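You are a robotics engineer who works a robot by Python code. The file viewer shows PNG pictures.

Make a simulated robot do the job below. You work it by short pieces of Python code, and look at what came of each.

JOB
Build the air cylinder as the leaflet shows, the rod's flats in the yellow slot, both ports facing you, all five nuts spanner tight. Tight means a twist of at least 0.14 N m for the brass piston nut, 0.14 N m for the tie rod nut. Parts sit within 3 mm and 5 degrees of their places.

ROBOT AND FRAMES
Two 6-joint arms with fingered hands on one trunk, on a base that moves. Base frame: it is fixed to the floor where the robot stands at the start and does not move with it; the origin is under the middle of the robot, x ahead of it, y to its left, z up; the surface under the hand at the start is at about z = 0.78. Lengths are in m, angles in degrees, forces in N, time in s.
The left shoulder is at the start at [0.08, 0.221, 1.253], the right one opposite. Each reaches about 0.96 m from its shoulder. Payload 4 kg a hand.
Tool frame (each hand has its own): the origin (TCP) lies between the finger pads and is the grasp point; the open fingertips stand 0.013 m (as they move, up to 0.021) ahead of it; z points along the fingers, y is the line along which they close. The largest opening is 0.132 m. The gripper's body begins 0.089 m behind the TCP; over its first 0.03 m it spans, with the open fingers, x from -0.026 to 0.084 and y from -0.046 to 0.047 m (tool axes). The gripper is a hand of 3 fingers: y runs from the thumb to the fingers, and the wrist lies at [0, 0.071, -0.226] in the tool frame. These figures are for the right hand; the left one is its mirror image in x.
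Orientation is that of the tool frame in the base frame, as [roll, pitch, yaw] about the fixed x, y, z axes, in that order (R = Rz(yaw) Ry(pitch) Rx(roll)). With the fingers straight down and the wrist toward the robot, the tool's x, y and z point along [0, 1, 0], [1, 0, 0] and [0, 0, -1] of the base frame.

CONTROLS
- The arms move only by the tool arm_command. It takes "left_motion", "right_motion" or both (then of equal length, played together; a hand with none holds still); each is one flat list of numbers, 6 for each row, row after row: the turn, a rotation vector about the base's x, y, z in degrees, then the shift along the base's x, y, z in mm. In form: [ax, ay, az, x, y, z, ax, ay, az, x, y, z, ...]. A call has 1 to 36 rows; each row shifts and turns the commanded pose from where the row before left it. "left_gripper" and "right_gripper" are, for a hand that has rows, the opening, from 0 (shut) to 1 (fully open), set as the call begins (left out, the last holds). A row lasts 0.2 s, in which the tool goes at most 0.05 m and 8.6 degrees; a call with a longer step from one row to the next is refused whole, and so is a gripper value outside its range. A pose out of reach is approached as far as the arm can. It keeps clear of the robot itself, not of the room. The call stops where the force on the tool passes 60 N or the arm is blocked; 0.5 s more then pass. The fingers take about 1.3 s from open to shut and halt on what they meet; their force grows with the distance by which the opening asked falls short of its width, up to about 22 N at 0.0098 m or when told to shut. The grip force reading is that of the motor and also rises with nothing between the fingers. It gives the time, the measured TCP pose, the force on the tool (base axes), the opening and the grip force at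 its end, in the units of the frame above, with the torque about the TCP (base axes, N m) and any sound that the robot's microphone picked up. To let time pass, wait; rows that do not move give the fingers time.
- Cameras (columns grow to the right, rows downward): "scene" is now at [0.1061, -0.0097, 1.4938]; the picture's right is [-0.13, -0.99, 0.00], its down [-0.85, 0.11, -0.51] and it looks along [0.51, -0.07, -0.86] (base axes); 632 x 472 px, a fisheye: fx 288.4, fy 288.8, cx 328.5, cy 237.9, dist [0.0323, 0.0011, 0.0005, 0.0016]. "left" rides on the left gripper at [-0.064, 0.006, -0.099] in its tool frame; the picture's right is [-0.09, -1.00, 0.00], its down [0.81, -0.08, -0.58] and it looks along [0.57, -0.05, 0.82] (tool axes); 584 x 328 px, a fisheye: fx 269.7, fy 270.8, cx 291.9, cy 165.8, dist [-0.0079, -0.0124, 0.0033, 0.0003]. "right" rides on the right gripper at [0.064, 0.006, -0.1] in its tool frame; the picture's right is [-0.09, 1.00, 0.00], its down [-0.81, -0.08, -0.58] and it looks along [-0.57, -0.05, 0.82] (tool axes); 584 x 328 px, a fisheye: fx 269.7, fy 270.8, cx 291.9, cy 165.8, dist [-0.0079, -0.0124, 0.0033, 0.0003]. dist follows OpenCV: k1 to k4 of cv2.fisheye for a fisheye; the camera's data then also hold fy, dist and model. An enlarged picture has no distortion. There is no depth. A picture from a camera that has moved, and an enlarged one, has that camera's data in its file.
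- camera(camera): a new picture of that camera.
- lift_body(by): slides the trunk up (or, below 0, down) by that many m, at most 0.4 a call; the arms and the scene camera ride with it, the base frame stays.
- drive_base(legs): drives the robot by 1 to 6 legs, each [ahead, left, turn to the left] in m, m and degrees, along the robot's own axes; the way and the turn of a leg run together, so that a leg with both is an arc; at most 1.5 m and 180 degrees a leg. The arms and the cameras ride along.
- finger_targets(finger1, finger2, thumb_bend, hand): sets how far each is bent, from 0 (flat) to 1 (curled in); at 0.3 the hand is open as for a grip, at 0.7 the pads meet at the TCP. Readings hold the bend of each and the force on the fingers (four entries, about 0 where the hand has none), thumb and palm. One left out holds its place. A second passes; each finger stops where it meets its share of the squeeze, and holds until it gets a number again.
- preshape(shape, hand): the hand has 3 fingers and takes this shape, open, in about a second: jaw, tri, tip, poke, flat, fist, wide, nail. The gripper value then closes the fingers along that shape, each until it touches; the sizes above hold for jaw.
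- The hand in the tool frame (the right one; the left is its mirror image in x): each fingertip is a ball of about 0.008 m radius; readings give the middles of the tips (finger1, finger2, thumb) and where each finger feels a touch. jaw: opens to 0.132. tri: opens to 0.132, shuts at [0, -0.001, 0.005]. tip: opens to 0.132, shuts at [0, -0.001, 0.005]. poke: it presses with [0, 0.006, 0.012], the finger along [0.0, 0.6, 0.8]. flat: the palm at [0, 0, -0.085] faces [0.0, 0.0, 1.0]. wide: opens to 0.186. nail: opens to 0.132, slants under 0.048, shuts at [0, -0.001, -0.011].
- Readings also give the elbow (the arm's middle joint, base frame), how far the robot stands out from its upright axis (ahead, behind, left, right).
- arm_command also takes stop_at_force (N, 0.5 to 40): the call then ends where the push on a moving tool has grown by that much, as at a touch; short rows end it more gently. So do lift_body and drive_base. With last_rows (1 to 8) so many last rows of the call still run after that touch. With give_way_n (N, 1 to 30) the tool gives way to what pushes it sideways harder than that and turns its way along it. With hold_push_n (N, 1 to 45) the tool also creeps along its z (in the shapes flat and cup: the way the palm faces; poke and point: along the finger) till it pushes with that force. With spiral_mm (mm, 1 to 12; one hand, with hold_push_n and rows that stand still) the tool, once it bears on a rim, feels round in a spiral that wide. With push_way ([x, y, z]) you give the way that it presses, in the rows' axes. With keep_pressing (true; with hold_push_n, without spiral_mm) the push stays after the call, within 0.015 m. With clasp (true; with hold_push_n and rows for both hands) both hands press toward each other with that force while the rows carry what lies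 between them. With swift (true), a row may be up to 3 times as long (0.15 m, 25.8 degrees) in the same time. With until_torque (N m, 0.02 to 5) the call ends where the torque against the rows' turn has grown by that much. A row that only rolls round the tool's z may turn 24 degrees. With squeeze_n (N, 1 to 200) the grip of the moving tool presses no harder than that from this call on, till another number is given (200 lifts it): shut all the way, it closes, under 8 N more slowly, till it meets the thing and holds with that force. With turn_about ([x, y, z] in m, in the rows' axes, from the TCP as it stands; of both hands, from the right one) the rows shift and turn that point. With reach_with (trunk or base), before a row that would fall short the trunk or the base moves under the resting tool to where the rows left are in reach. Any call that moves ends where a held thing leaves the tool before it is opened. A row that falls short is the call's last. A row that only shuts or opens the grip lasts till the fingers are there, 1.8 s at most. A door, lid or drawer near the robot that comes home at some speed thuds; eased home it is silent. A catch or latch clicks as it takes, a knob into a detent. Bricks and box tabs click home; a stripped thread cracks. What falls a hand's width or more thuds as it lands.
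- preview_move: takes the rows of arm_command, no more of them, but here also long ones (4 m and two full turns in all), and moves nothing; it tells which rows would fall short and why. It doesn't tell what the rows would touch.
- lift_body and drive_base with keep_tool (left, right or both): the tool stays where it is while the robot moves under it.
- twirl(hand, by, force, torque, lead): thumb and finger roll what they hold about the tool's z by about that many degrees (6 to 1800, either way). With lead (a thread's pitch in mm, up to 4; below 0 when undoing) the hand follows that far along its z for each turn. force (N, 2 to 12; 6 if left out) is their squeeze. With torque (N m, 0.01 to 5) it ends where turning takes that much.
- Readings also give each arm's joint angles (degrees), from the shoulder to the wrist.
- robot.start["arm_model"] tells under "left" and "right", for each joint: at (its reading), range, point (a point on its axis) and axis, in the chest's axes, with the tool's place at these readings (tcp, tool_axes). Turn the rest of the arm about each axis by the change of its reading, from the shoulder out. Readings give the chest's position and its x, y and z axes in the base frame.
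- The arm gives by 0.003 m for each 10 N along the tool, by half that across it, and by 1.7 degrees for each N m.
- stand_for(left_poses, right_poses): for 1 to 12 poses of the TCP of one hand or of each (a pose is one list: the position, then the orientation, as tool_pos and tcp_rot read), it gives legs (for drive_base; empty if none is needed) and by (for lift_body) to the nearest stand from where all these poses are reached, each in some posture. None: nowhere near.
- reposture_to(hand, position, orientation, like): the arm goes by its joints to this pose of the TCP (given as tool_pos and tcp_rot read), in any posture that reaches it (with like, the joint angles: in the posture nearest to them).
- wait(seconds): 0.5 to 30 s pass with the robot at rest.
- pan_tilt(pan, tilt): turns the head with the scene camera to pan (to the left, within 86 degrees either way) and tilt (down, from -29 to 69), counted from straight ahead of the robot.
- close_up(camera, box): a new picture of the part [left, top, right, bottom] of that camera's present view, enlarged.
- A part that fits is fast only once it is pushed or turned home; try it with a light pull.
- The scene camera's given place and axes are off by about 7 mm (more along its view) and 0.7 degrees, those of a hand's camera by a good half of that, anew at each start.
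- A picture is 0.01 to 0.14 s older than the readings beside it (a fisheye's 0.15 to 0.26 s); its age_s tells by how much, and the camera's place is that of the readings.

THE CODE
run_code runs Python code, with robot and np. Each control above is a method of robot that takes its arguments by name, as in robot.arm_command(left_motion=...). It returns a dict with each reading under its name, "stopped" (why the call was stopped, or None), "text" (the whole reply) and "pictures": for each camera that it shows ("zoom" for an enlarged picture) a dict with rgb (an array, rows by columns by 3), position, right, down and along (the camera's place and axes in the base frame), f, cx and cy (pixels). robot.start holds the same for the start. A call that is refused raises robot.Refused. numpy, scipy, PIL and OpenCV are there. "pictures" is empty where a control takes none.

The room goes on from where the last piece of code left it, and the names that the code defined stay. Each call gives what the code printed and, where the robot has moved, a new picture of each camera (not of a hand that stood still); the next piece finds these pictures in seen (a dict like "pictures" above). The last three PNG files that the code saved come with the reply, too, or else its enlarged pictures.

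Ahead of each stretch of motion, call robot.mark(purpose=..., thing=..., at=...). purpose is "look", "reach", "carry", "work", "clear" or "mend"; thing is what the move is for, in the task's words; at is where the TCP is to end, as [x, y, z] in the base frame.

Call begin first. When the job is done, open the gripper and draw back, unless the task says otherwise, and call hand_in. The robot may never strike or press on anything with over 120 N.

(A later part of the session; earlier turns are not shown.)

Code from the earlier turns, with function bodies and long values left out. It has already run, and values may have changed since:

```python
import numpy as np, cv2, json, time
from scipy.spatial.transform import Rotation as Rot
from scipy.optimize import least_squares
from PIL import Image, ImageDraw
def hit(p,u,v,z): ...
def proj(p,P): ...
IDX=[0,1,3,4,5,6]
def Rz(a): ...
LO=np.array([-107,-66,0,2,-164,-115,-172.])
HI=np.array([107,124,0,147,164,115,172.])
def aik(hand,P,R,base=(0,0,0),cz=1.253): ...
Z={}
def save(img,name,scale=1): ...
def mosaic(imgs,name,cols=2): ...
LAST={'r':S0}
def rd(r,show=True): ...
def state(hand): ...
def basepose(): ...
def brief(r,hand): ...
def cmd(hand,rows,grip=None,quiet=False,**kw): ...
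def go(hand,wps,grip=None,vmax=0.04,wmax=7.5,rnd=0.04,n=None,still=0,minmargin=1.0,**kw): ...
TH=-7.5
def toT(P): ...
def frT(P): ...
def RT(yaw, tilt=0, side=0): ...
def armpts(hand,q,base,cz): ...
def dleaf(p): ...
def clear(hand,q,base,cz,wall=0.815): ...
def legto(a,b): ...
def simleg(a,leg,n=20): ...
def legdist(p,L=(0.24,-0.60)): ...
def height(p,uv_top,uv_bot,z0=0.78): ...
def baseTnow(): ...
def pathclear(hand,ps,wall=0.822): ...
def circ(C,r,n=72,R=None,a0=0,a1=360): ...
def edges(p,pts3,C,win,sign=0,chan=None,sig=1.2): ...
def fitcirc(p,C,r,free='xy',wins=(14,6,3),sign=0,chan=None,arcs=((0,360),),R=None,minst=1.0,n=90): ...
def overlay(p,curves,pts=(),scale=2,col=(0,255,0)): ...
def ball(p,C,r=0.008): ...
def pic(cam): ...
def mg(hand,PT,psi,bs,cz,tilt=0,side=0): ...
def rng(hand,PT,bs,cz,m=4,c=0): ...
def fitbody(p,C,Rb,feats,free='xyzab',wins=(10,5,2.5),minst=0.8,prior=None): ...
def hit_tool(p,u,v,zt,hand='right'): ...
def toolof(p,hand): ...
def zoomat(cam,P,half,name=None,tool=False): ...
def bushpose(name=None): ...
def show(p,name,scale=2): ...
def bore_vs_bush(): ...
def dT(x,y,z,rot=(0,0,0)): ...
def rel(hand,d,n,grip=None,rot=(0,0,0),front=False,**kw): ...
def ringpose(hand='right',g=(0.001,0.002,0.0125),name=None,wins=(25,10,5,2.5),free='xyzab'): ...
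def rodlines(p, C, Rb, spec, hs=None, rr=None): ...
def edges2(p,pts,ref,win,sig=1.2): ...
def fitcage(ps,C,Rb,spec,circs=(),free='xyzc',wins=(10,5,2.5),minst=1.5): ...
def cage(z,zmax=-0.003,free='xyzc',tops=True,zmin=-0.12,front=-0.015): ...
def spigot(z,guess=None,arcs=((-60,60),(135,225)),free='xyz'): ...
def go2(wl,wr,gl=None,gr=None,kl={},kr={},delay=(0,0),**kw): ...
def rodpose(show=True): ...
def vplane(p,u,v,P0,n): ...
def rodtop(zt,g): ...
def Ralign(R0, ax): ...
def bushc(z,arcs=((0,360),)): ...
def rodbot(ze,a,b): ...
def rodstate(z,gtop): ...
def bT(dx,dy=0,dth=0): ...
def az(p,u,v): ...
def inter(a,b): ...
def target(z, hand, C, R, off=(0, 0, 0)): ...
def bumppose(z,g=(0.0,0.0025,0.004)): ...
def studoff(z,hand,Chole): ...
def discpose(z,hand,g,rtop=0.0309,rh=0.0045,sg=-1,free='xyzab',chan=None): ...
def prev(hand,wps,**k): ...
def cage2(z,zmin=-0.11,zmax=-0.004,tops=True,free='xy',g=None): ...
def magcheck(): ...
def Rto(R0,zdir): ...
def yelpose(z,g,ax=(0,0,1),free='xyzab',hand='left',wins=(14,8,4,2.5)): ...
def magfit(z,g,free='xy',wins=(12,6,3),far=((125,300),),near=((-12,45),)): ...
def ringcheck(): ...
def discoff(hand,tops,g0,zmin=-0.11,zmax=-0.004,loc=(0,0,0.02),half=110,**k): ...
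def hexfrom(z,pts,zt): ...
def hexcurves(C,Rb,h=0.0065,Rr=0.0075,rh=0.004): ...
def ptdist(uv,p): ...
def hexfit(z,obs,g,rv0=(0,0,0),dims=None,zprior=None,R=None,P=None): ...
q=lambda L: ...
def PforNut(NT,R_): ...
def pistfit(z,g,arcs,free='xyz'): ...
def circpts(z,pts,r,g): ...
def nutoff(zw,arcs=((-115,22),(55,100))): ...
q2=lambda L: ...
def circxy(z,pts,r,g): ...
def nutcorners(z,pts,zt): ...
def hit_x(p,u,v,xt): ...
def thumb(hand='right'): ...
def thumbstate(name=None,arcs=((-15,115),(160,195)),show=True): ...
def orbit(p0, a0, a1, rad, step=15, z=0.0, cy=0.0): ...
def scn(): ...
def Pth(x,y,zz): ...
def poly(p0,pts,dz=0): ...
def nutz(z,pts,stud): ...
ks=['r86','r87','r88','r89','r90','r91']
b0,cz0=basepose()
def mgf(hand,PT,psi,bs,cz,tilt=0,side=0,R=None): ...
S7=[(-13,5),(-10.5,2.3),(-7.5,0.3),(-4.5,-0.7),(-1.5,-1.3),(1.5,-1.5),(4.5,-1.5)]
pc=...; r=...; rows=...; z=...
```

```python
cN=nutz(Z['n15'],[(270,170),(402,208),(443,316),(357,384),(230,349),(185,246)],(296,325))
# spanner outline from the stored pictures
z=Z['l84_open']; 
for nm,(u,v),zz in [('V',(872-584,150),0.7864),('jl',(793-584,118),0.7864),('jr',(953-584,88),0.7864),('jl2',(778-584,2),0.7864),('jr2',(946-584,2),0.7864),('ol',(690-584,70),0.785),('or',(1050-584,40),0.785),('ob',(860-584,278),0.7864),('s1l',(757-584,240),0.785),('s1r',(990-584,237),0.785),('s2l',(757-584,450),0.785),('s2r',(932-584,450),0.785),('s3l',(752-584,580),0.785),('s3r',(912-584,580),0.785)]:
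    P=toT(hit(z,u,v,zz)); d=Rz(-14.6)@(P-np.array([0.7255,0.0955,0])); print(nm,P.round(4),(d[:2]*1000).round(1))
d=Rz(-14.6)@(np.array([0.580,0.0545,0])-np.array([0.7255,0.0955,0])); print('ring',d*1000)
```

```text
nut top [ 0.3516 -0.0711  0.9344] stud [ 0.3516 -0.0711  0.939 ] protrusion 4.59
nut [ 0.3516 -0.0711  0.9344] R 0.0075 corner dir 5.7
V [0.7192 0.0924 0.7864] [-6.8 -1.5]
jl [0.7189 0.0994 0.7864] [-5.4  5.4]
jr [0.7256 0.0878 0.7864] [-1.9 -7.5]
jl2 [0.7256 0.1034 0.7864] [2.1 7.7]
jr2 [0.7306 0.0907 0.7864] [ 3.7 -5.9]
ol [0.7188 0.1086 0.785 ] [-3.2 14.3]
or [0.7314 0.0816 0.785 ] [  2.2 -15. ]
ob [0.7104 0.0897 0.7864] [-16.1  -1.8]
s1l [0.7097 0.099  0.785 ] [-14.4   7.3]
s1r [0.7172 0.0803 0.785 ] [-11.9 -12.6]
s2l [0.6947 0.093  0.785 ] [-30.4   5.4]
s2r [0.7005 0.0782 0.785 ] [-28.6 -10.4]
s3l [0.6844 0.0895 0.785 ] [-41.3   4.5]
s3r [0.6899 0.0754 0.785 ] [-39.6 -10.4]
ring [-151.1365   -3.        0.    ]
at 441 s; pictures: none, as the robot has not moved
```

```python
Pr=toT(state('right')[0]); print(Pr)
G=np.array([0.7255,0.0955,0])+Rz(14.6)@np.array([-0.085,-0.003,0]); print('grip',G)
wr=[(frT([Pr[0],Pr[1]-0.008,1.0]),RT(0)),(frT([Pr[0],Pr[1]-0.008,1.075]),RT(0)),(frT([0.45,-0.29,1.07]),RT(-10)),(frT([0.39,-0.42,1.0]),RT(-30))]
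print(prev('right',wr,vmax=0.04,rnd=0.03))
for zz in (0.9,0.95):
    for psi in (196,160,130,100,70,40,14.6):
        print(zz,psi,mgf('left',[0.65,0.075,zz],psi,b0,cz0))
for cz in (1.478,1.46):
  print(cz,mgf('left',[G[0],G[1],0.777],14.6,b0,cz))
  for psi in (-66,-75,-90,-105,-115):
    P=np.array([0.353,-0.073,0.926])-0.085*np.array([np.cos(np.radians(psi)),np.sin(np.radians(psi)),0]); print('  ',psi,mgf('left',P,psi,b0,cz))
```

```text
[ 0.3544 -0.1083  0.9397]
grip [0.644  0.0712 0.    ]
((np.float64(0.3), np.float64(9.3), array([  42.,  -15.,    0.,  124.,   43., -112.,   94.])), 13, 'every row is in reach')
0.9 196 (37, [0, 16, 72, 39, -78, 101])
0.9 160 (17, [0, 24, 60, 38, -98, 71])
0.9 130 (5, [-3, 31, 50, 27, -110, 45])
0.9 100 (0, [-6, 35, 41, 11, -115, 17])
0.9 70 (-1, [-10, 36, 41, -8, -116, -12])
0.9 40 (4, [-13, 32, 48, -25, -111, -40])
0.9 14.6 (12, [-15, 27, 56, -35, -103, -62])
0.95 196 (30, [0, 16, 81, 38, -85, 107])
0.95 160 (10, [0, 23, 71, 39, -105, 77])
0.95 130 (-3, [-3, 29, 62, 30, -118, 50])
0.95 100 (-11, [-6, 32, 55, 12, -126, 20])
0.95 70 (-12, [-10, 33, 55, -9, -127, -13])
0.95 40 (-5, [-13, 30, 60, -27, -120, -45])
0.95 14.6 (5, [-15, 25, 67, -37, -110, -68])
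1.478 (27, [-16, 34, 29, -34, -87, -51])
   -66 (19, [-58, -28, 128, -40, -93, -102])
   -75 (18, [-54, -30, 129, -37, -84, -113])
   -90 (18, [-45, -30, 129, -29, -71, -133])
   -105 (16, [-37, -29, 129, -15, -63, -156])
   -115 (0, [-32, -27, 127, -5, -61, -172])
1.46 (23, [-16, 31, 39, -34, -92, -54])
   -66 (16, [-58, -28, 131, -40, -95, -104])
   -75 (15, [-54, -29, 132, -37, -86, -114])
   -90 (15, [-45, -30, 132, -28, -74, -134])
   -105 (15, [-37, -29, 131, -15, -66, -157])
   -115 (0, [-32, -27, 130, -5, -64, -172])
at 441 s; pictures: scene
```

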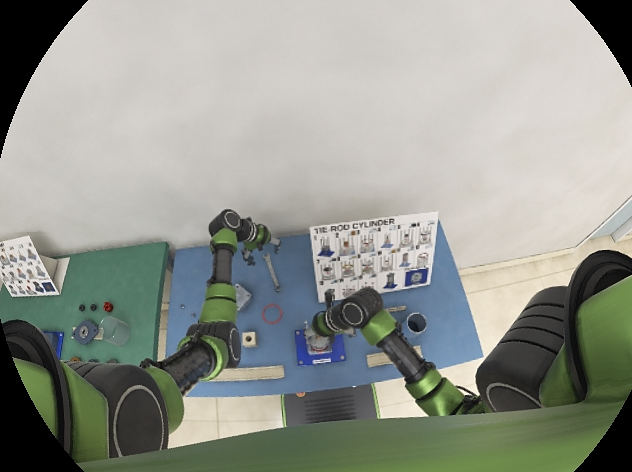

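```python
wr=[(frT([Pr[0],Pr[1]-0.008,1.0]),RT(0)),(frT([Pr[0],Pr[1]-0.008,1.075]),RT(0)),(frT([0.45,-0.29,1.06]),RT(-22)),(frT([0.39,-0.42,1.0]),RT(-55))]
print(prev('right',wr,vmax=0.04,rnd=0.03))
wl=[(frT([0.645,0.075,0.875]),RT(150)),(frT([0.635,0.075,0.862]),RT(90)),(frT([G[0],G[1],0.868]),RT(14.6))]
print(prev('left',wl,wmax=8.4))
p=pic('scene')
for uv,zz in [((310,226),1.04),((319,302),0.785)]: print(toT(hit(p,*uv,zz)))
```

```text
((np.float64(7.8), np.float64(8.6), array([ 42., -20.,   0., 128.,  39., -95., 111.])), 14, 'every row is in reach')
((np.float64(6.1), np.float64(7.4), array([-16.,  28.,   0.,  49., -34., -98., -58.])), 23, 'every row is in reach')
[ 0.6552 -0.0923  1.04  ]
[ 0.5008 -0.0945  0.785 ]
at 441 s; pictures: scene
```

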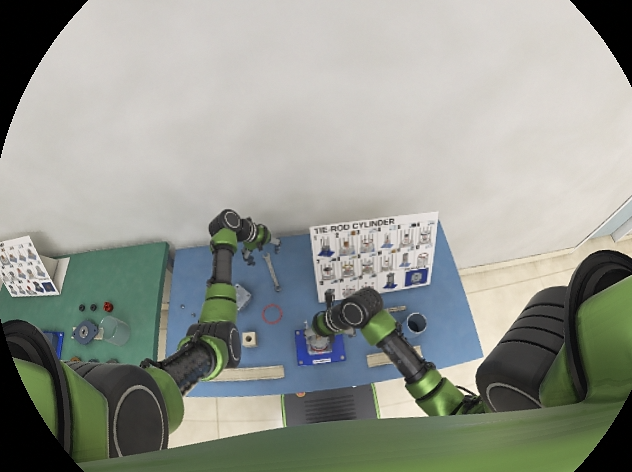

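```python
robot.mark(purpose="reach",thing="spanner",at=frT([G[0],G[1],0.823]).tolist())
r=rd(robot.preshape(shape='nail',hand='left'))
r=go2(wl,wr,gl=0.26,kl=dict(wmax=8.4),kr=dict(vmax=0.03,rnd=0.03))
if not r['stopped']:
    r=rd(robot.lift_body(by=-0.045)); brief(r,'left'); brief(r,'right'); print(basepose())
    save(pic('left'),'a.png',2)
```

```text
t 441.9 stopped: None
t 447.0 stopped: None | left pos [0.6466, -0.0137, 0.8675] rot [179.9, 0.0, 7.1] F [0.1, -0.7, 0.5] M [0.02, 0.01, -0.02] open 0.0348 grip 0.1 ff [0.1, 0.0, 0.0, 0.0, 0.1, 0.0] q [-15.6, 26.8, 0.0, 50.7, -34.2, -98.4, -58.7]
   > left joints allow a turn about the tool's z of: [100.0, -240.0]
   > right joints allow a turn about the tool's z of: [10.0, -30.0]
   > stops so far: 1
t 447.0 stopped: None | right pos [0.3316, -0.4653, 1.0016] rot [180.0, 0.1, -62.5] F [0.0, 1.2, -0.3] M [-0.04, 0.0, -0.01] open 0.1042 grip 0.0 ff [0.0, 0.0, 0.0, 0.1, 0.0, 0.1] q [42.1, -20.7, 0.0, 128.7, 39.0, -95.6, 111.4]
   > left joints allow a turn about the tool's z of: [100.0, -240.0]
   > right joints allow a turn about the tool's z of: [10.0, -30.0]
   > stops so far: 1
t 448.3 stopped: None
t 448.3 stopped: None | left pos [0.6461, -0.0145, 0.823] rot [180.0, 0.1, 7.3] F [1.1, 0.7, 0.1] M [0.02, 0.06, 0.0] open 0.0348 grip 0.0 ff [0.0, 0.0, 0.0, 0.0, 0.0, 0.0] q [-15.6, 26.9, 0.0, 50.5, -34.2, -98.6, -58.6]
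   > stops so far: 1
t 448.3 stopped: None | right pos [0.3313, -0.4639, 0.9562] rot [180.0, 0.1, -62.5] F [-1.0, 0.1, 0.3] M [0.04, -0.02, 0.01] open 0.1042 grip 0.1 ff [0.1, 0.1, 0.0, 0.0, 0.0, 0.1] q [42.1, -20.8, 0.0, 128.7, 39.0, -95.5, 111.4]
   > stops so far: 1
((np.float64(0.05912965718778689), -0.0856, np.float64(-7.359527997336024)), 1.4773)
at 448 s; pictures: scene, right, left, a.png
```

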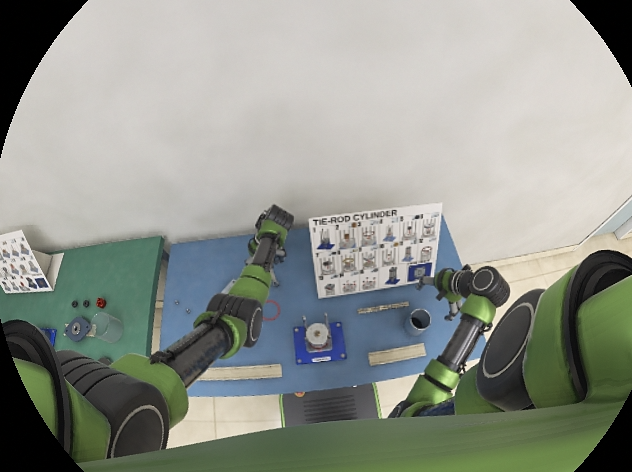

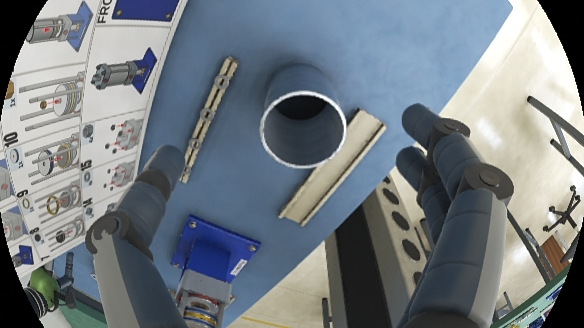

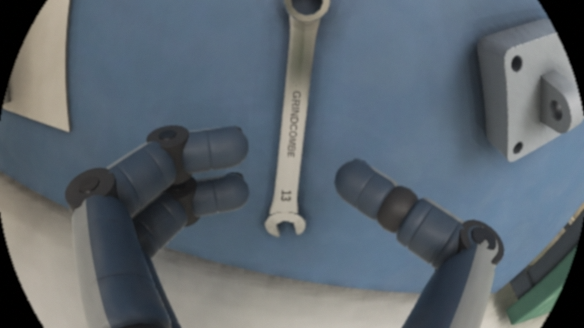

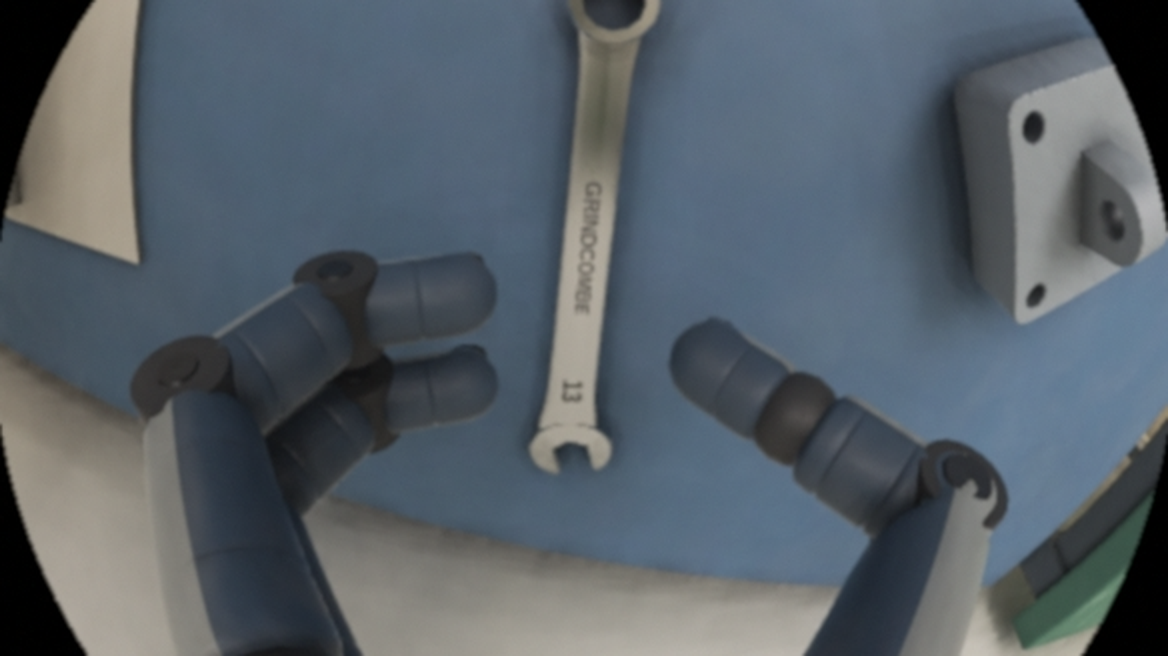

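```python
z1=zoomat('left',frT([0.722,0.0945,0.785]),28,'sp_jaw'); save(z1,'a.png',1.5)
z2=zoomat('left',frT([0.644,0.0712,0.785]),70,'sp_sh'); save(z2,'b.png')
print(LAST['r']['left_fingertips'], toT(z1['tool'][0]))
z3=zoomat('left',frT([0.556,0.198,0.81]),60,'cap_side'); save(z3,'c.png')
```

```text
[[-0.0122, 0.025, -0.0105], [0.012, 0.025, -0.0107], [0.0004, -0.0262, -0.0124]] [0.6438 0.0705 0.8239]
at 448 s; pictures: a.png, b.png, c.png
```

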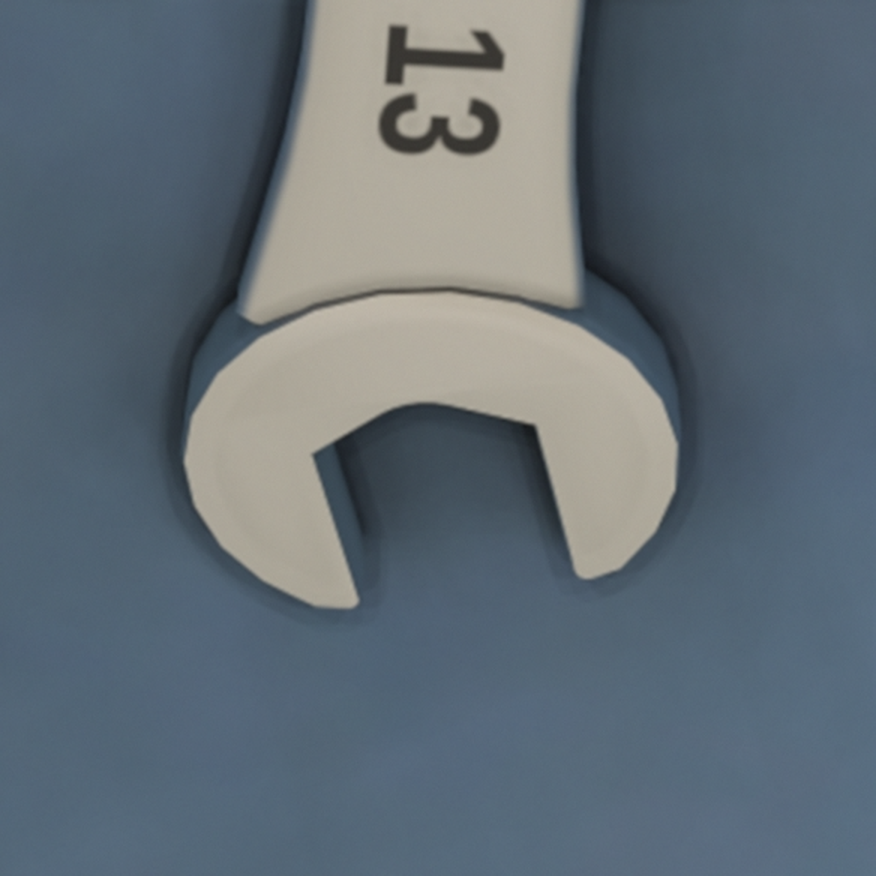

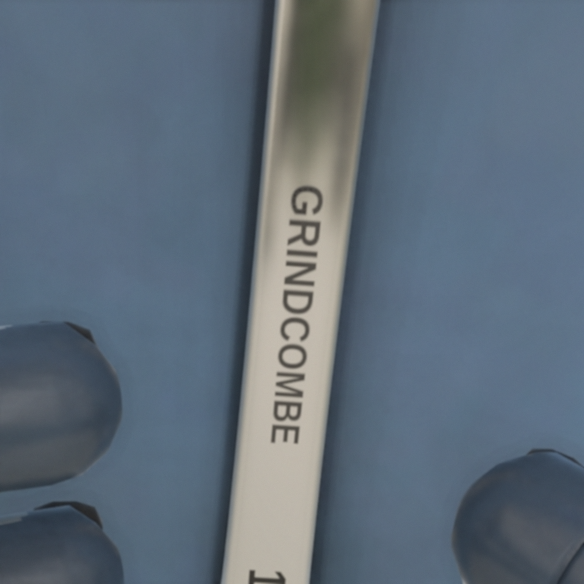

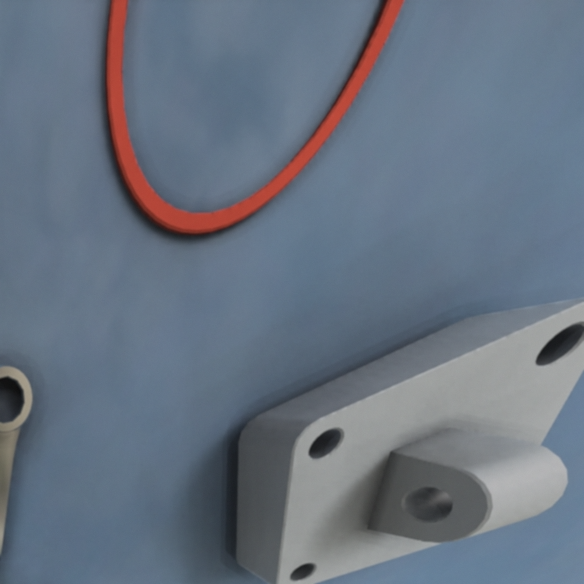

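```python
z=Z['sp_jaw']; Pt,Rt=z['tool']
JP={'V':(425,402),'jr':(313,455),'jl':(536,426),'tr':(359,603),'tl':(578,575),'or':(184,460),'ol':(678,460),'ob':(430,291),'o1':(222,548),'o2':(315,605),'o3':(660,525),'o4':(620,565)}
for zz in (0.7854,0.7864,0.7874):
    Q={k:toT(hit(z,u/1.5,v/1.5,zz)) for k,(u,v) in JP.items()}
    d1=Q['tr']-Q['jr']; d2=Q['tl']-Q['jl']; a=np.degrees(np.arctan2((d1+d2)[1],(d1+d2)[0])); n=np.array([-np.sin(np.radians(a)),np.cos(np.radians(a)),0]); u_=np.array([np.cos(np.radians(a)),np.sin(np.radians(a)),0])
    c=(Q['jr']+Q['jl'])/2+u_*0.00375
    print(zz,'dir',a.round(1),np.degrees(np.arctan2(d1[1],d1[0])).round(1),np.degrees(np.arctan2(d2[1],d2[0])).round(1),'width',((Q['jl']-Q['jr'])@n*1000).round(2),((Q['tl']-Q['tr'])@n*1000).round(2),'centre',c.round(4))
    print({k:(round((q-c)@u_*1000,1),round((q-c)@n*1000,1)) for k,q in Q.items()})
z=Z['sp_sh']
for (a,b) in [((276,5),(379,5)),((257,220),(348,220)),((240,400),(328,400)),((222,578),(310,578))]:
    A=toT(hit(z,*a,0.7855)); B=toT(hit(z,*b,0.7855)); m=(A+B)/2; print(m.round(4),np.linalg.norm(A-B).round(4),(Rt.T@(frT(m)-Pt)*1000).round(1))
```

```text
0.7854 dir 30.8 30.2 31.4 width 13.71 13.98 centre [0.7262 0.0958 0.7854]
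{'V': (np.float64(-7.0), np.float64(0.7)), 'jr': (np.float64(-3.8), np.float64(-6.9)), 'jl': (np.float64(-3.7), np.float64(6.9)), 'tr': (np.float64(9.9), np.float64(-7.0)), 'tl': (np.float64(9.9), np.float64(7.0)), 'or': (np.float64(-4.8), np.float64(-14.6)), 'ol': (np.float64(0.8), np.float64(14.8)), 'ob': (np.float64(-16.0), np.float64(2.9)), 'o1': (np.float64(3.3), np.float64(-14.2)), 'o2': (np.float64(9.6), np.float64(-9.7)), 'o3': (np.float64(6.3), np.float64(12.8)), 'o4': (np.float64(9.5), np.float64(9.7))}
0.7864 dir 30.8 30.2 31.4 width 13.61 13.88 centre [0.7252 0.0954 0.7864]
{'V': (np.float64(-7.0), np.float64(0.7)), 'jr': (np.float64(-3.8), np.float64(-6.8)), 'jl': (np.float64(-3.7), np.float64(6.8)), 'tr': (np.float64(9.8), np.float64(-6.9)), 'tl': (np.float64(9.8), np.float64(6.9)), 'or': (np.float64(-4.8), np.float64(-14.5)), 'ol': (np.float64(0.8), np.float64(14.7)), 'ob': (np.float64(-15.9), np.float64(2.8)), 'o1': (np.float64(3.2), np.float64(-14.1)), 'o2': (np.float64(9.5), np.float64(-9.7)), 'o3': (np.float64(6.3), np.float64(12.7)), 'o4': (np.float64(9.4), np.float64(9.7))}
0.7874 dir 30.8 30.2 31.4 width 13.51 13.78 centre [0.7242 0.0951 0.7874]
{'V': (np.float64(-6.9), np.float64(0.7)), 'jr': (np.float64(-3.8), np.float64(-6.8)), 'jl': (np.float64(-3.7), np.float64(6.8)), 'tr': (np.float64(9.7), np.float64(-6.9)), 'tl': (np.float64(9.7), np.float64(6.9)), 'or': (np.float64(-4.8), np.float64(-14.4)), 'ol': (np.float64(0.7), np.float64(14.5)), 'ob': (np.float64(-15.8), np.float64(2.8)), 'o1': (np.float64(3.2), np.float64(-14.0)), 'o2': (np.float64(9.4), np.float64(-9.6)), 'o3': (np.float64(6.2), np.float64(12.6)), 'o4': (np.float64(9.3), np.float64(9.6))}
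[0.6039 0.0612 0.7855] 0.0126 [-40.9  -1.   38.5]
[0.6306 0.0679 0.7855] 0.0125 [-13.3  -0.7  38.4]
[0.6585 0.0753 0.7855] 0.0135 [15.6 -0.8 38.3]
[0.6934 0.0846 0.7855] 0.0153 [51.7 -1.  38.3]
at 448 s; pictures: none, as the robot has not moved
```

```python
robot.mark(purpose="reach",thing="spanner",at=frT([G[0],G[1],0.778]).tolist())
r=rel('left',[0,0.0003,-0.040],5,grip=0.19)
r=cmd('left',[0.0]*6*4,hold_push_n=3)
print(r['left_fingertips'])
z=zoomat('left',[0,0,0],70,'sp1',tool=True); save(z,'a.png')
```

```text
t 449.8 stopped: None | left pos [0.6459, -0.0135, 0.7815] rot [-179.9, 0.2, 7.3] F [0.1, -0.5, 0.1] M [0.02, -0.02, 0.01] open 0.0254 grip 0.1 ff [0.0, 0.0, 0.0, 0.0, 0.0, 0.1] q [-15.6, 31.7, 0.0, 35.0, -33.8, -89.7, -52.6]
   > left joints allow a turn about the tool's z of: [100.0, -20.0]
   > stops so far: 1
t 451.0 stopped: None | left pos [0.6478, -0.0123, 0.7783] rot [-179.9, 0.1, 7.3] F [-0.3, 0.2, 1.7] M [0.0, 0.0, 0.02] open 0.0252 grip 0.1 ff [0.1, 0.0, 0.1, 0.1, 1.0, 0.0] q [-15.5, 32.7, 0.0, 32.5, -33.8, -88.4, -51.8]
   > left_mean force: [0.03, -0.05, 0.05]
   > left_touch: [-, -, [0.0016, -0.0196, -0.0009]]
   > right_mean force: [0.17, 0.09, -0.22]
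   > left joints allow a turn about the tool's z of: [100.0, -10.0]
   > stops so far: 1
[[-0.0117, 0.0212, -0.0108], [0.012, 0.0207, -0.0113], [-0.0004, -0.0207, -0.0125]]
at 451 s; pictures: scene, left, a.png
```

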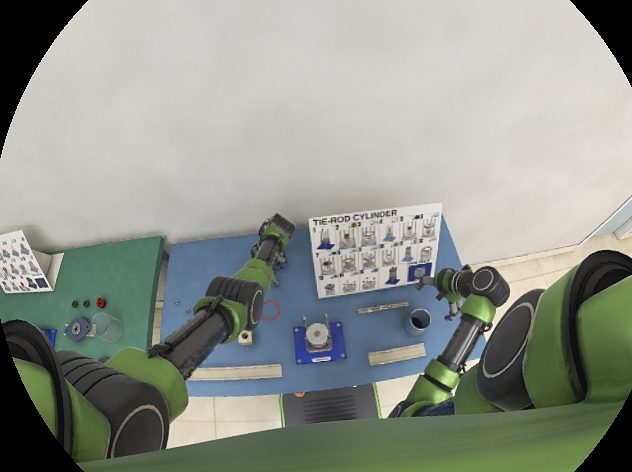

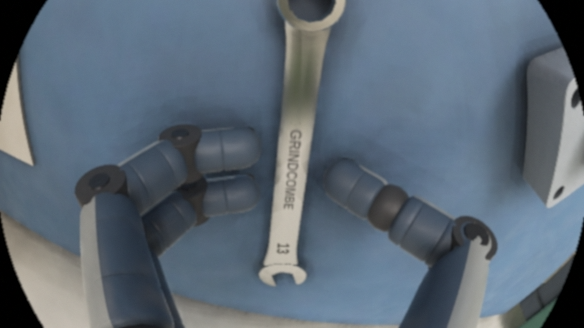

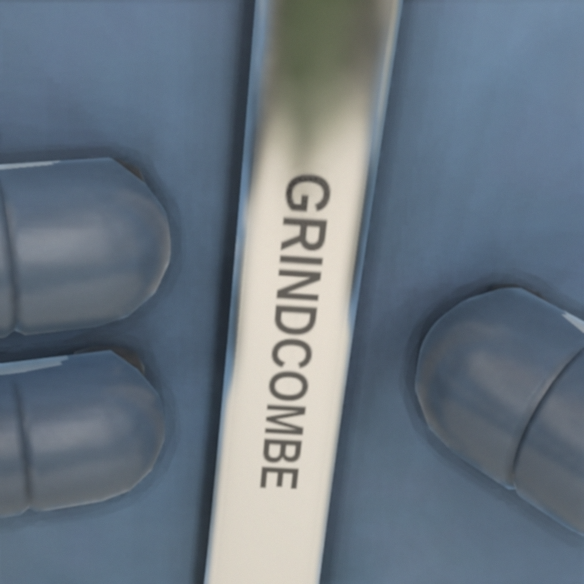

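```python
r=cmd('left',[0.0]*6*5,grip=0,squeeze_n=10,hold_push_n=3); print(r['left_fingertips'])
za=zoomat('left',[0,0,0],70,'sp2',tool=True)
r=rel('left',[0,0,0.008],6); print(r['left_fingertips'])
zb=zoomat('left',[0,0,0],70,'sp3',tool=True); mosaic([za,zb],'a.png')
```

```text
t 453.4 stopped: None | left pos [0.6472, -0.0131, 0.7803] rot [180.0, 0.1, 7.3] F [0.0, -0.9, 3.5] M [0.0, 0.03, -0.02] open 0.0057 grip 10.5 ff [4.2, 3.9, 0.1, 0.2, 7.8, 0.0] q [-15.6, 32.4, 0.0, 33.3, -33.8, -88.7, -52.0]
   > left_mean force: [0.22, -0.08, 4.01]
   > left_touch: [[-0.0108, 0.0049, -0.0033], [0.0119, 0.0058, -0.0037], [0.0013, -0.006, -0.0059]]
   > right_mean force: [-0.03, 0.22, 0.04]
   > left joints allow a turn about the tool's z of: [100.0, -10.0]
   > stops so far: 1
[[-0.0124, 0.011, -0.0113], [0.0126, 0.0109, -0.01], [0.0005, -0.0093, -0.013]]
t 454.9 stopped: None | left pos [0.6468, -0.0128, 0.7861] rot [180.0, 0.1, 7.3] F [-0.3, 0.0, -0.4] M [0.02, 0.02, 0.02] open 0.0051 grip 9.8 ff [4.0, 4.1, 0.0, 0.0, 8.5, 0.1] q [-15.6, 31.2, 0.0, 36.7, -33.8, -90.6, -53.2]
   > left_touch: [[-0.0108, 0.0054, -0.0042], [0.0129, 0.0051, -0.0031], [0.0008, -0.0073, -0.0049]]
   > left joints allow a turn about the tool's z of: [100.0, -20.0]
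   > stops so far: 1
[[-0.0117, 0.0101, -0.0115], [0.0119, 0.0099, -0.0112], [0.0003, -0.0103, -0.0132]]
at 455 s; pictures: scene, left, a.png
```

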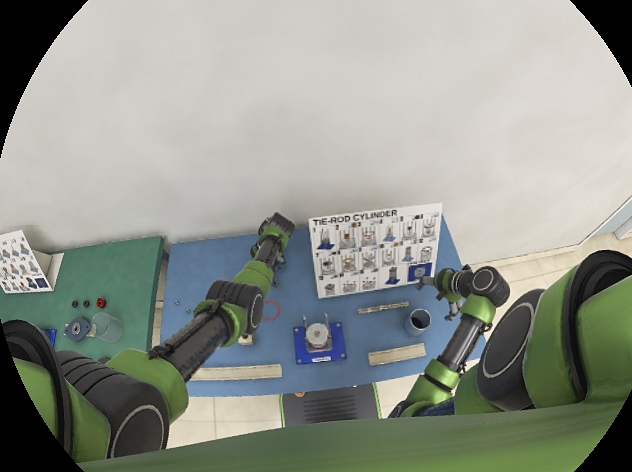

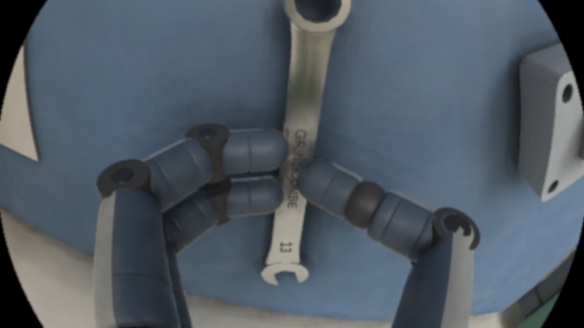

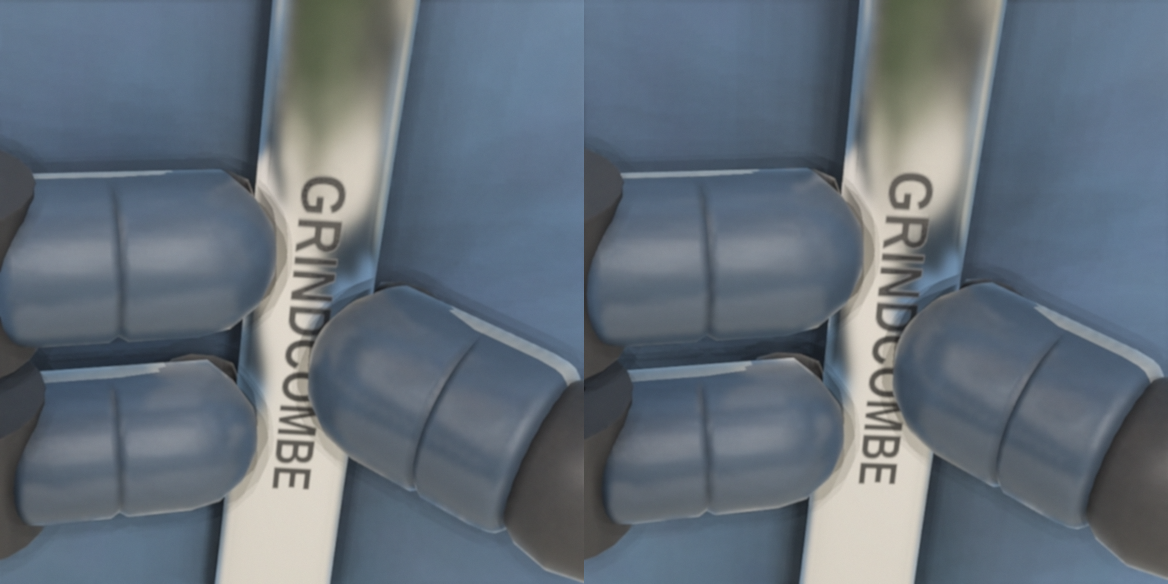

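```python
za=zoomat('left',[0.083,0.002,-0.004],28,'sp4',tool=True)
r=rd(robot.wait(seconds=3)); brief(r,'left'); print(r['left_fingertips'])
zb=zoomat('left',[0.083,0.002,-0.004],28,'sp5',tool=True); mosaic([za,zb],'a.png')
```

```text
t 457.9 stopped: None
t 457.9 stopped: None | left pos [0.6468, -0.0128, 0.786] rot [-179.9, 0.1, 7.3] F [0.0, 0.1, -0.8] M [0.03, 0.02, -0.01] open 0.0051 grip 9.7 ff [4.1, 4.0, 0.1, 0.0, 8.6, 0.0] q [-15.6, 31.2, 0.0, 36.7, -33.8, -90.6, -53.2]
   > left_mean force: [-0.15, -0.03, -0.73]
   > left_touch: [[-0.0113, 0.0051, -0.0036], [0.0131, 0.005, -0.0039], [0.0011, -0.0081, -0.0034]]
   > right_mean force: [-0.01, 0.06, 0.07]
   > stops so far: 1
[[-0.0117, 0.0101, -0.0115], [0.0119, 0.0099, -0.0112], [0.0003, -0.0103, -0.0132]]
at 458 s; pictures: scene, a.png
```

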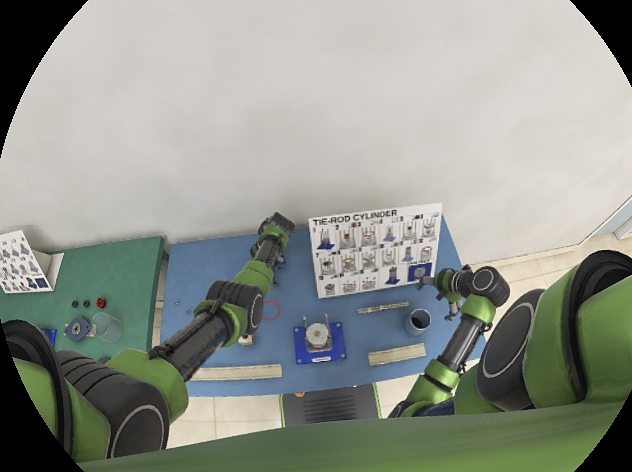

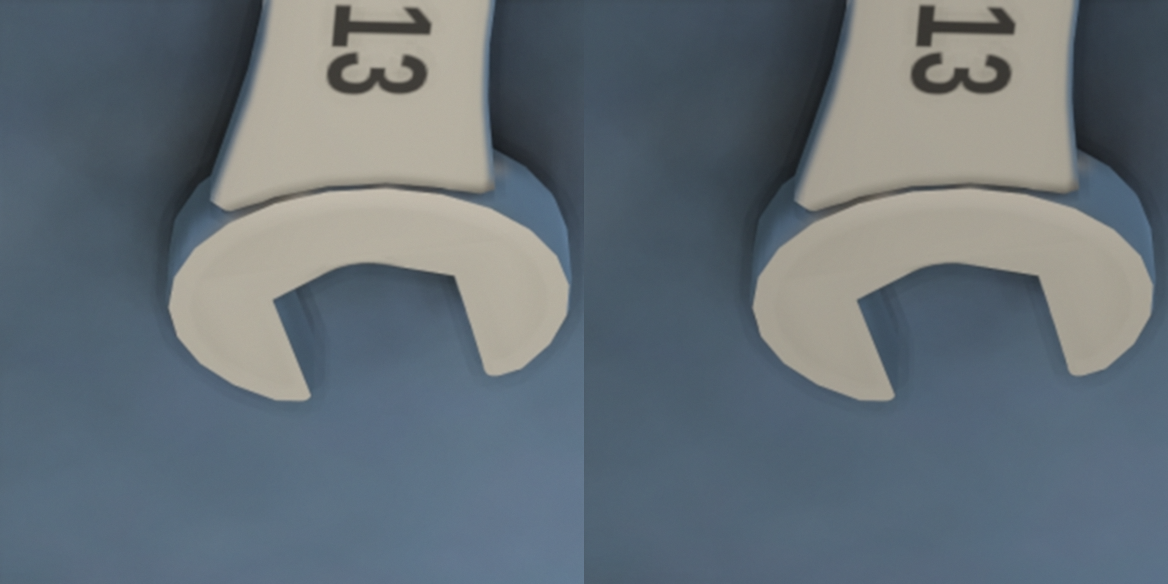

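```python
import cv2
ZT=0.7868; ZS=0.7860
# spanner frame: origin at seated-nut centre on head top; x along the jaw, z up
SP0=frT([0.7248,0.0953,ZT]); SR0=Rz(TH+30.8)
def ortho(z,C,R,p,half,res=10):
    g=np.arange(-half*res,half*res+1)/res/1000; X,Y=np.meshgrid(g,g)
    P=C+(np.stack([X+p[0],Y+p[1],X*0+p[2]],-1))@R.T; uv=proj(z,P).astype(np.float32)
    im=z['rgb'].astype(np.float32); return cv2.remap(im[...,0],uv[...,0],uv[...,1],cv2.INTER_LINEAR,borderMode=cv2.BORDER_REPLICATE)
def spt(z,u,v,zz): return SR0.T@(hit(z,u,v,zz)-SP0)
zj=Z['sp_jaw']; zs=Z['sp_sh']
FE={k:(zj,spt(zj,JP[k][0]/1.5,JP[k][1]/1.5,ZT),2.5) for k in ('jr','jl','tr','tl')}
FE['13']=(zj,spt(zj,440/1.5,110/1.5,ZS),4); FE['G']=(zs,spt(zs,307,203,ZS),3.5); FE['BE']=(zs,spt(zs,286,425,ZS),3.5)
FT={k:ortho(z,SP0,SR0,p,h) for k,(z,p,h) in FE.items()}
def spanpose(zs_,C,R,keys=None,srch=(4,1.5,0.8),verbose=True,free=6):
    keys=keys or list(FE)
    for s in srch:
        obs=[]
        for k in keys:
            z=zs_[1] if k in ('G','BE') else zs_[0]; _,p,h=FE[k]
            im=ortho(z,C,R,p,h+s); m=cv2.matchTemplate(im,FT[k],cv2.TM_CCOEFF_NORMED); _,sc,_,(i,j)=cv2.minMaxLoc(m)
            n0=(m.shape[0]-1)/2; d=np.array([i-n0,j-n0,0])/10/1000
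            obs.append((k,z,p,proj(z,C+R@(p+d)),sc))
        obs=[o for o in obs if o[4]>0.55]
        def un(x): return C+x[:3]/1000,Rot.from_rotvec(np.radians(x[3:])).as_matrix()@R
        def f(x):
            c,r_=un(x); return np.concatenate([(proj(z,c+r_@p)-uv)*3000/z['f'] for k,z,p,uv,sc in obs]+[x*0.02])
        so=least_squares(f,np.zeros(6),loss='soft_l1'); C,R=un(so.x)
    if verbose: print({o[0]:round(o[4],2) for o in obs},'res',np.abs(so.fun[:-6]).max().round(1))
    return C,R
def spanner(Ct=None,Rt_=None,keys=None,**k):
    Ct=SPT[0] if Ct is None else Ct; Rt_=SPT[1] if Rt_ is None else Rt_
    a=zoomat('left',Ct+Rt_@np.array([-0.008,0,0]),32,tool=True); b=zoomat('left',[0,0,0],70,tool=True); P,R=a['tool']
    C,Rs=spanpose((a,b),P+R@Ct,R@Rt_,keys,**k); ct=R.T@(C-P); rt=R.T@Rs
    print('jaw in tool',(ct*1000).round(1),'jaw dir/up in tool',rt[:,0].round(3),rt[:,2].round(3),'| bench',toT(C).round(4),'dir',np.degrees(np.arctan2(*toT(Rs[:,0])[1::-1])).round(1),'up',toT(Rs[:,2]).round(3))
    return ct,rt,a
P,R=Z['sp5']['tool']; g=(R.T@(SP0+[0,0,0.005]-P)+np.array([0,-0.002,0]),R.T@SR0); SPT=g
ct,rt,a=spanner(); SPT=(ct,rt)
OUT=np.array([spt(zj,u/1.5,v/1.5,ZT) for u,v in [(359,603),(313,455),(425,402),(536,426),(578,575),(620,565),(660,525),(678,460),(660,390),(590,325),(430,291),(270,325),(205,390),(184,460),(222,548),(315,605),(359,603)]])
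def outline(C,R): return [C+np.linspace(a,b,8)@R.T for a,b in zip(OUT[:-1],OUT[1:])]
P,R=a['tool']; save(overlay(a,outline(P+R@ct,R@rt),scale=1),'a.png')
```

```text
{'jr': 1.0, 'jl': 1.0, 'tr': 1.0, 'tl': 1.0, '13': 1.0, 'G': 0.84, 'BE': 0.98} res 1.3
jaw in tool [84.3 -3.8 -6.2] jaw dir/up in tool [ 0.962 -0.274  0.022] [ 0.013 -0.034 -0.999] | bench [0.7251 0.0955 0.7918] dir 30.6 up [0.005 0.036 0.999]
at 458 s; pictures: a.png
```

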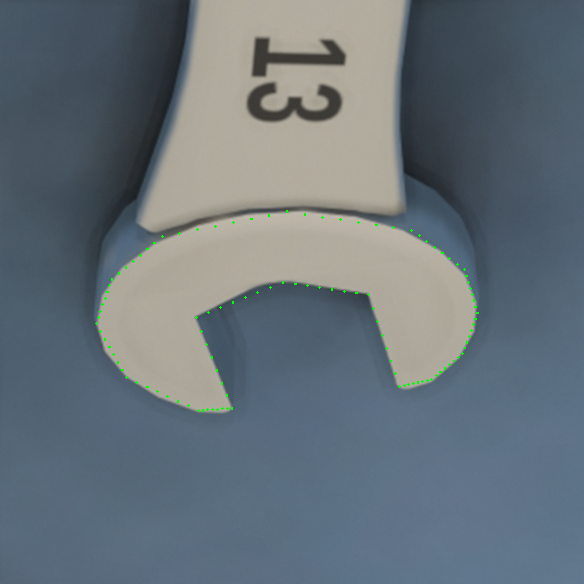

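```python
r=cmd('left',[0.0]*6*3,grip=0,squeeze_n=16); print(r['left_fingertips'])
ct,rt,a=spanner(); SPT=(ct,rt)
def spose(J,jdir,ct=None,rt=None):
    # hand pose (base) that puts the jaw's top centre at bench point J, level, jaw pointing along jdir
    ct=SPT[0] if ct is None else ct; rt=SPT[1] if rt is None else rt
    R=Rz(TH+jdir)@rt.T; return frT(J)-R@ct,R
NUT=np.array([0.3535,-0.0747,0.9344])
def u2(a): return np.array([np.cos(np.radians(a)),np.sin(np.radians(a)),0])
P0,R0=state('left')
wl=[(P0+[0,0,0.05],R0),(frT([0.57,0.085,0.905]),RT(-5)),(frT([0.45,0.10,0.945]),RT(-50)),spose(NUT-0.070*u2(272)+[0,0,0.008],288)]
print(prev('left',wl,vmax=0.025,wmax=6,rnd=0.04)); print([toT(w[0]).round(3) for w in wl])
```

```text
t 458.5 stopped: None | left pos [0.6468, -0.0128, 0.786] rot [-179.9, 0.1, 7.3] F [0.4, 0.1, -0.6] M [-0.01, 0.01, -0.01] open 0.0048 grip 16.1 ff [6.7, 6.2, 0.0, 0.0, 13.4, 0.0] q [-15.6, 31.2, 0.0, 36.7, -33.8, -90.6, -53.2]
   > left_mean force: [-0.12, 0.25, -0.95]
   > left_touch: [[-0.0113, 0.0045, -0.0031], [0.0127, 0.005, -0.0033], [0.0003, -0.0083, -0.0032]]
   > right_mean force: [-0.24, 0.01, -0.1]
   > left joints allow a turn about the tool's z of: [100.0, -20.0]
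   > stops so far: 1
[[-0.0117, 0.0101, -0.0115], [0.0119, 0.0096, -0.0099], [0.0003, -0.0103, -0.0132]]
{'jr': 0.99, 'jl': 1.0, 'tr': 1.0, 'tl': 1.0, '13': 1.0, 'G': 0.86, 'BE': 0.97} res 1.2
jaw in tool [84.5 -3.7 -5.8] jaw dir/up in tool [ 0.962 -0.273  0.023] [ 0.016 -0.028 -0.999] | bench [0.7253 0.0955 0.7913] dir 30.5 up [0.01 0.03 1.  ]
((np.float64(10.5), np.float64(10.4), array([ -28.,  -39.,    0.,  135.,  -22.,  -59., -145.])), 21, 'every row is in reach')
[array([0.643, 0.072, 0.836]), array([0.57 , 0.085, 0.905]), array([0.45 , 0.1  , 0.945]), array([0.344, 0.079, 0.935])]
at 459 s; pictures: scene, 915_zoom.png, 916_zoom.png
```

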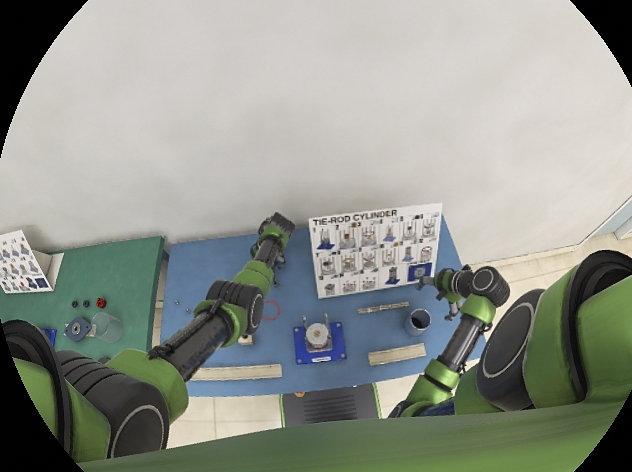

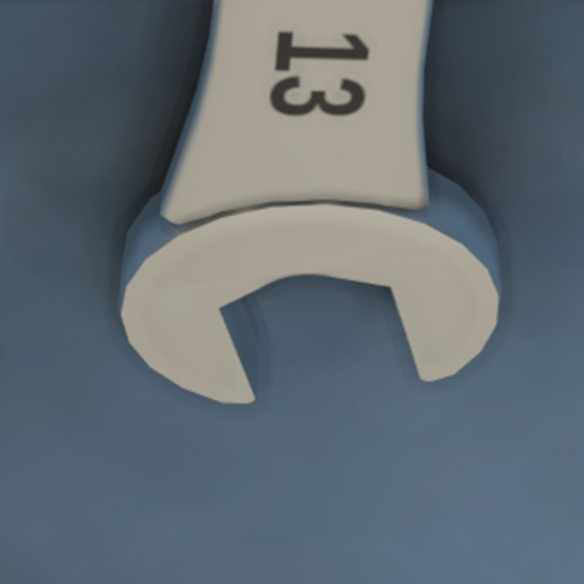

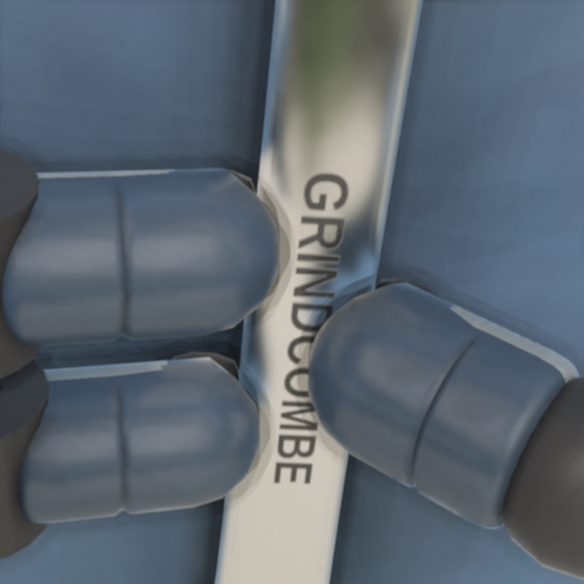

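```python
robot.mark(purpose="carry",thing="spanner",at=wl[-1][0].tolist())
r=go('left',wl,vmax=0.025,wmax=6,rnd=0.04)
ct,rt,a=spanner(); 
z=zoomat('left',frT([0.353,-0.06,0.935]),55,'c1'); save(z,'a.png',1.5)
```

```text
t 463.2 stopped: None | left pos [0.3515, 0.0333, 0.9374] rot [-178.3, -0.7, -95.6] F [-0.3, -0.4, -0.7] M [0.01, 0.01, 0.02] open 0.0047 grip 16.2 ff [6.8, 5.9, 0.0, 0.0, 13.4, 0.1] q [-28.7, -39.9, 0.0, 135.2, -22.3, -59.5, -144.1]
   > left_touch: [[-0.0108, 0.0055, -0.0027], [0.0133, 0.005, -0.003], [0.001, -0.0083, -0.0027]]
   > left joints allow a turn about the tool's z of: [10.0, -70.0]
   > stops so far: 1
{'jr': 0.62, 'jl': 0.74, 'tr': 0.71, '13': 0.86, 'G': 0.77, 'BE': 0.95} res 15.0
jaw in tool [83.5 -3.9 -4.7] jaw dir/up in tool [ 0.958 -0.268  0.097] [ 0.037 -0.22  -0.975] | bench [ 0.3499 -0.0052  0.9438] dir -72.3 up [ 0.192 -0.018  0.981]
at 463 s; pictures: scene, left, a.png
```

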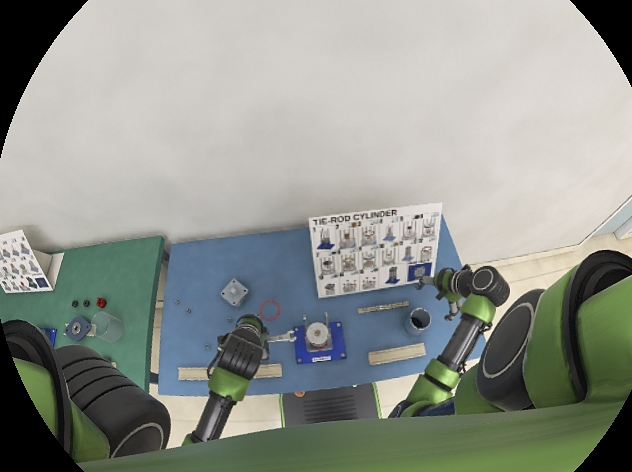

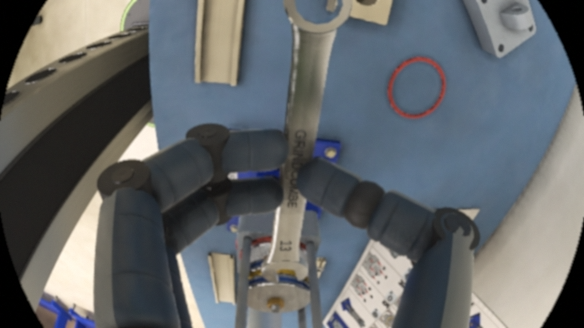

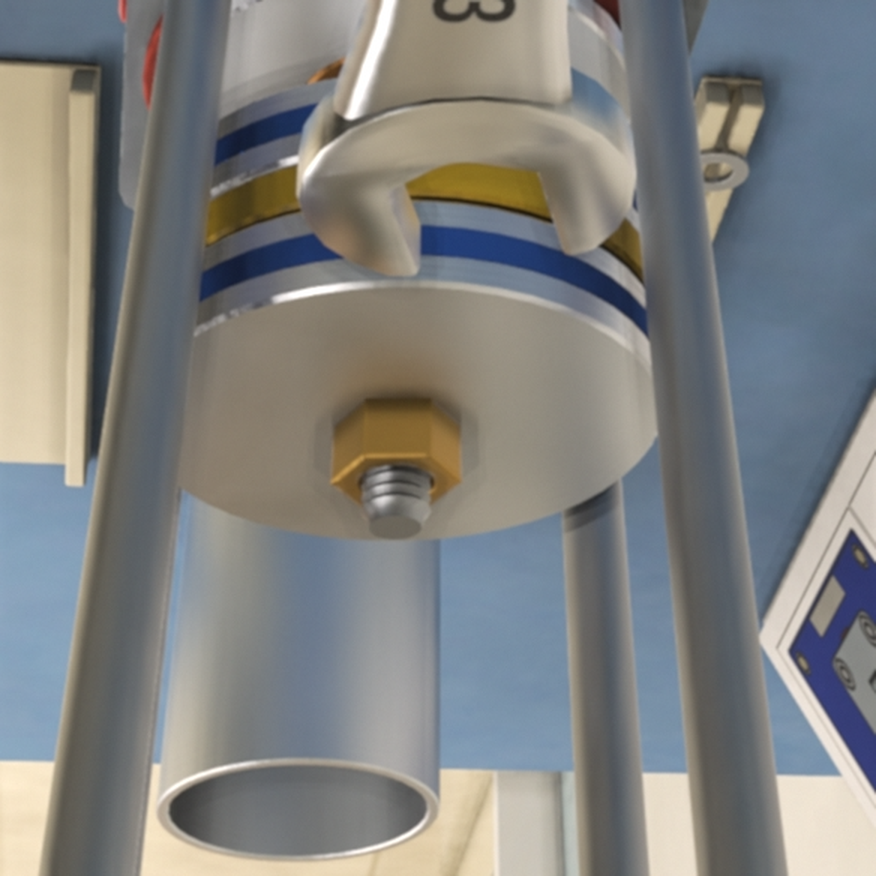

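```python
z=Z['c1']; P,R=z['tool']
Cp=frT([0.353,-0.074,0.928])
for w in [(20,10),(6,3)]:
    Cp,rp,i=fitcirc(z,Cp,0.0311,'xyz',wins=w,arcs=((35,125),(225,300)),n=200); print(toT(Cp),i)
def nutcurves(top,cd,h=0.0068):
    V=lambda k,zz:top+frT(0.0075*u2(cd+60*k))-[0,0,zz]
    return [np.linspace(V(k,zz),V(k+1,zz),10) for k in range(6) for zz in (0,h)]+[circ(top+[0,0,0.0046],0.0031,30)]
save(overlay(z,outline(P+R@SPT[0],R@SPT[1])+[circ(Cp,0.0311,120)]+nutcurves(Cp+[0,0,0.0068],5.7),scale=2),'a.png')
print('jaw',toT(P+R@SPT[0]))
```

```text
[ 0.3511 -0.0722  0.9305] {'rms': 2.98, 'n': 81, 'inl': 18}
[ 0.3492 -0.0763  0.929 ] {'rms': 0.27, 'n': 85, 'inl': 79}
jaw [ 0.3497 -0.0061  0.9449]
at 463 s; pictures: a.png
```

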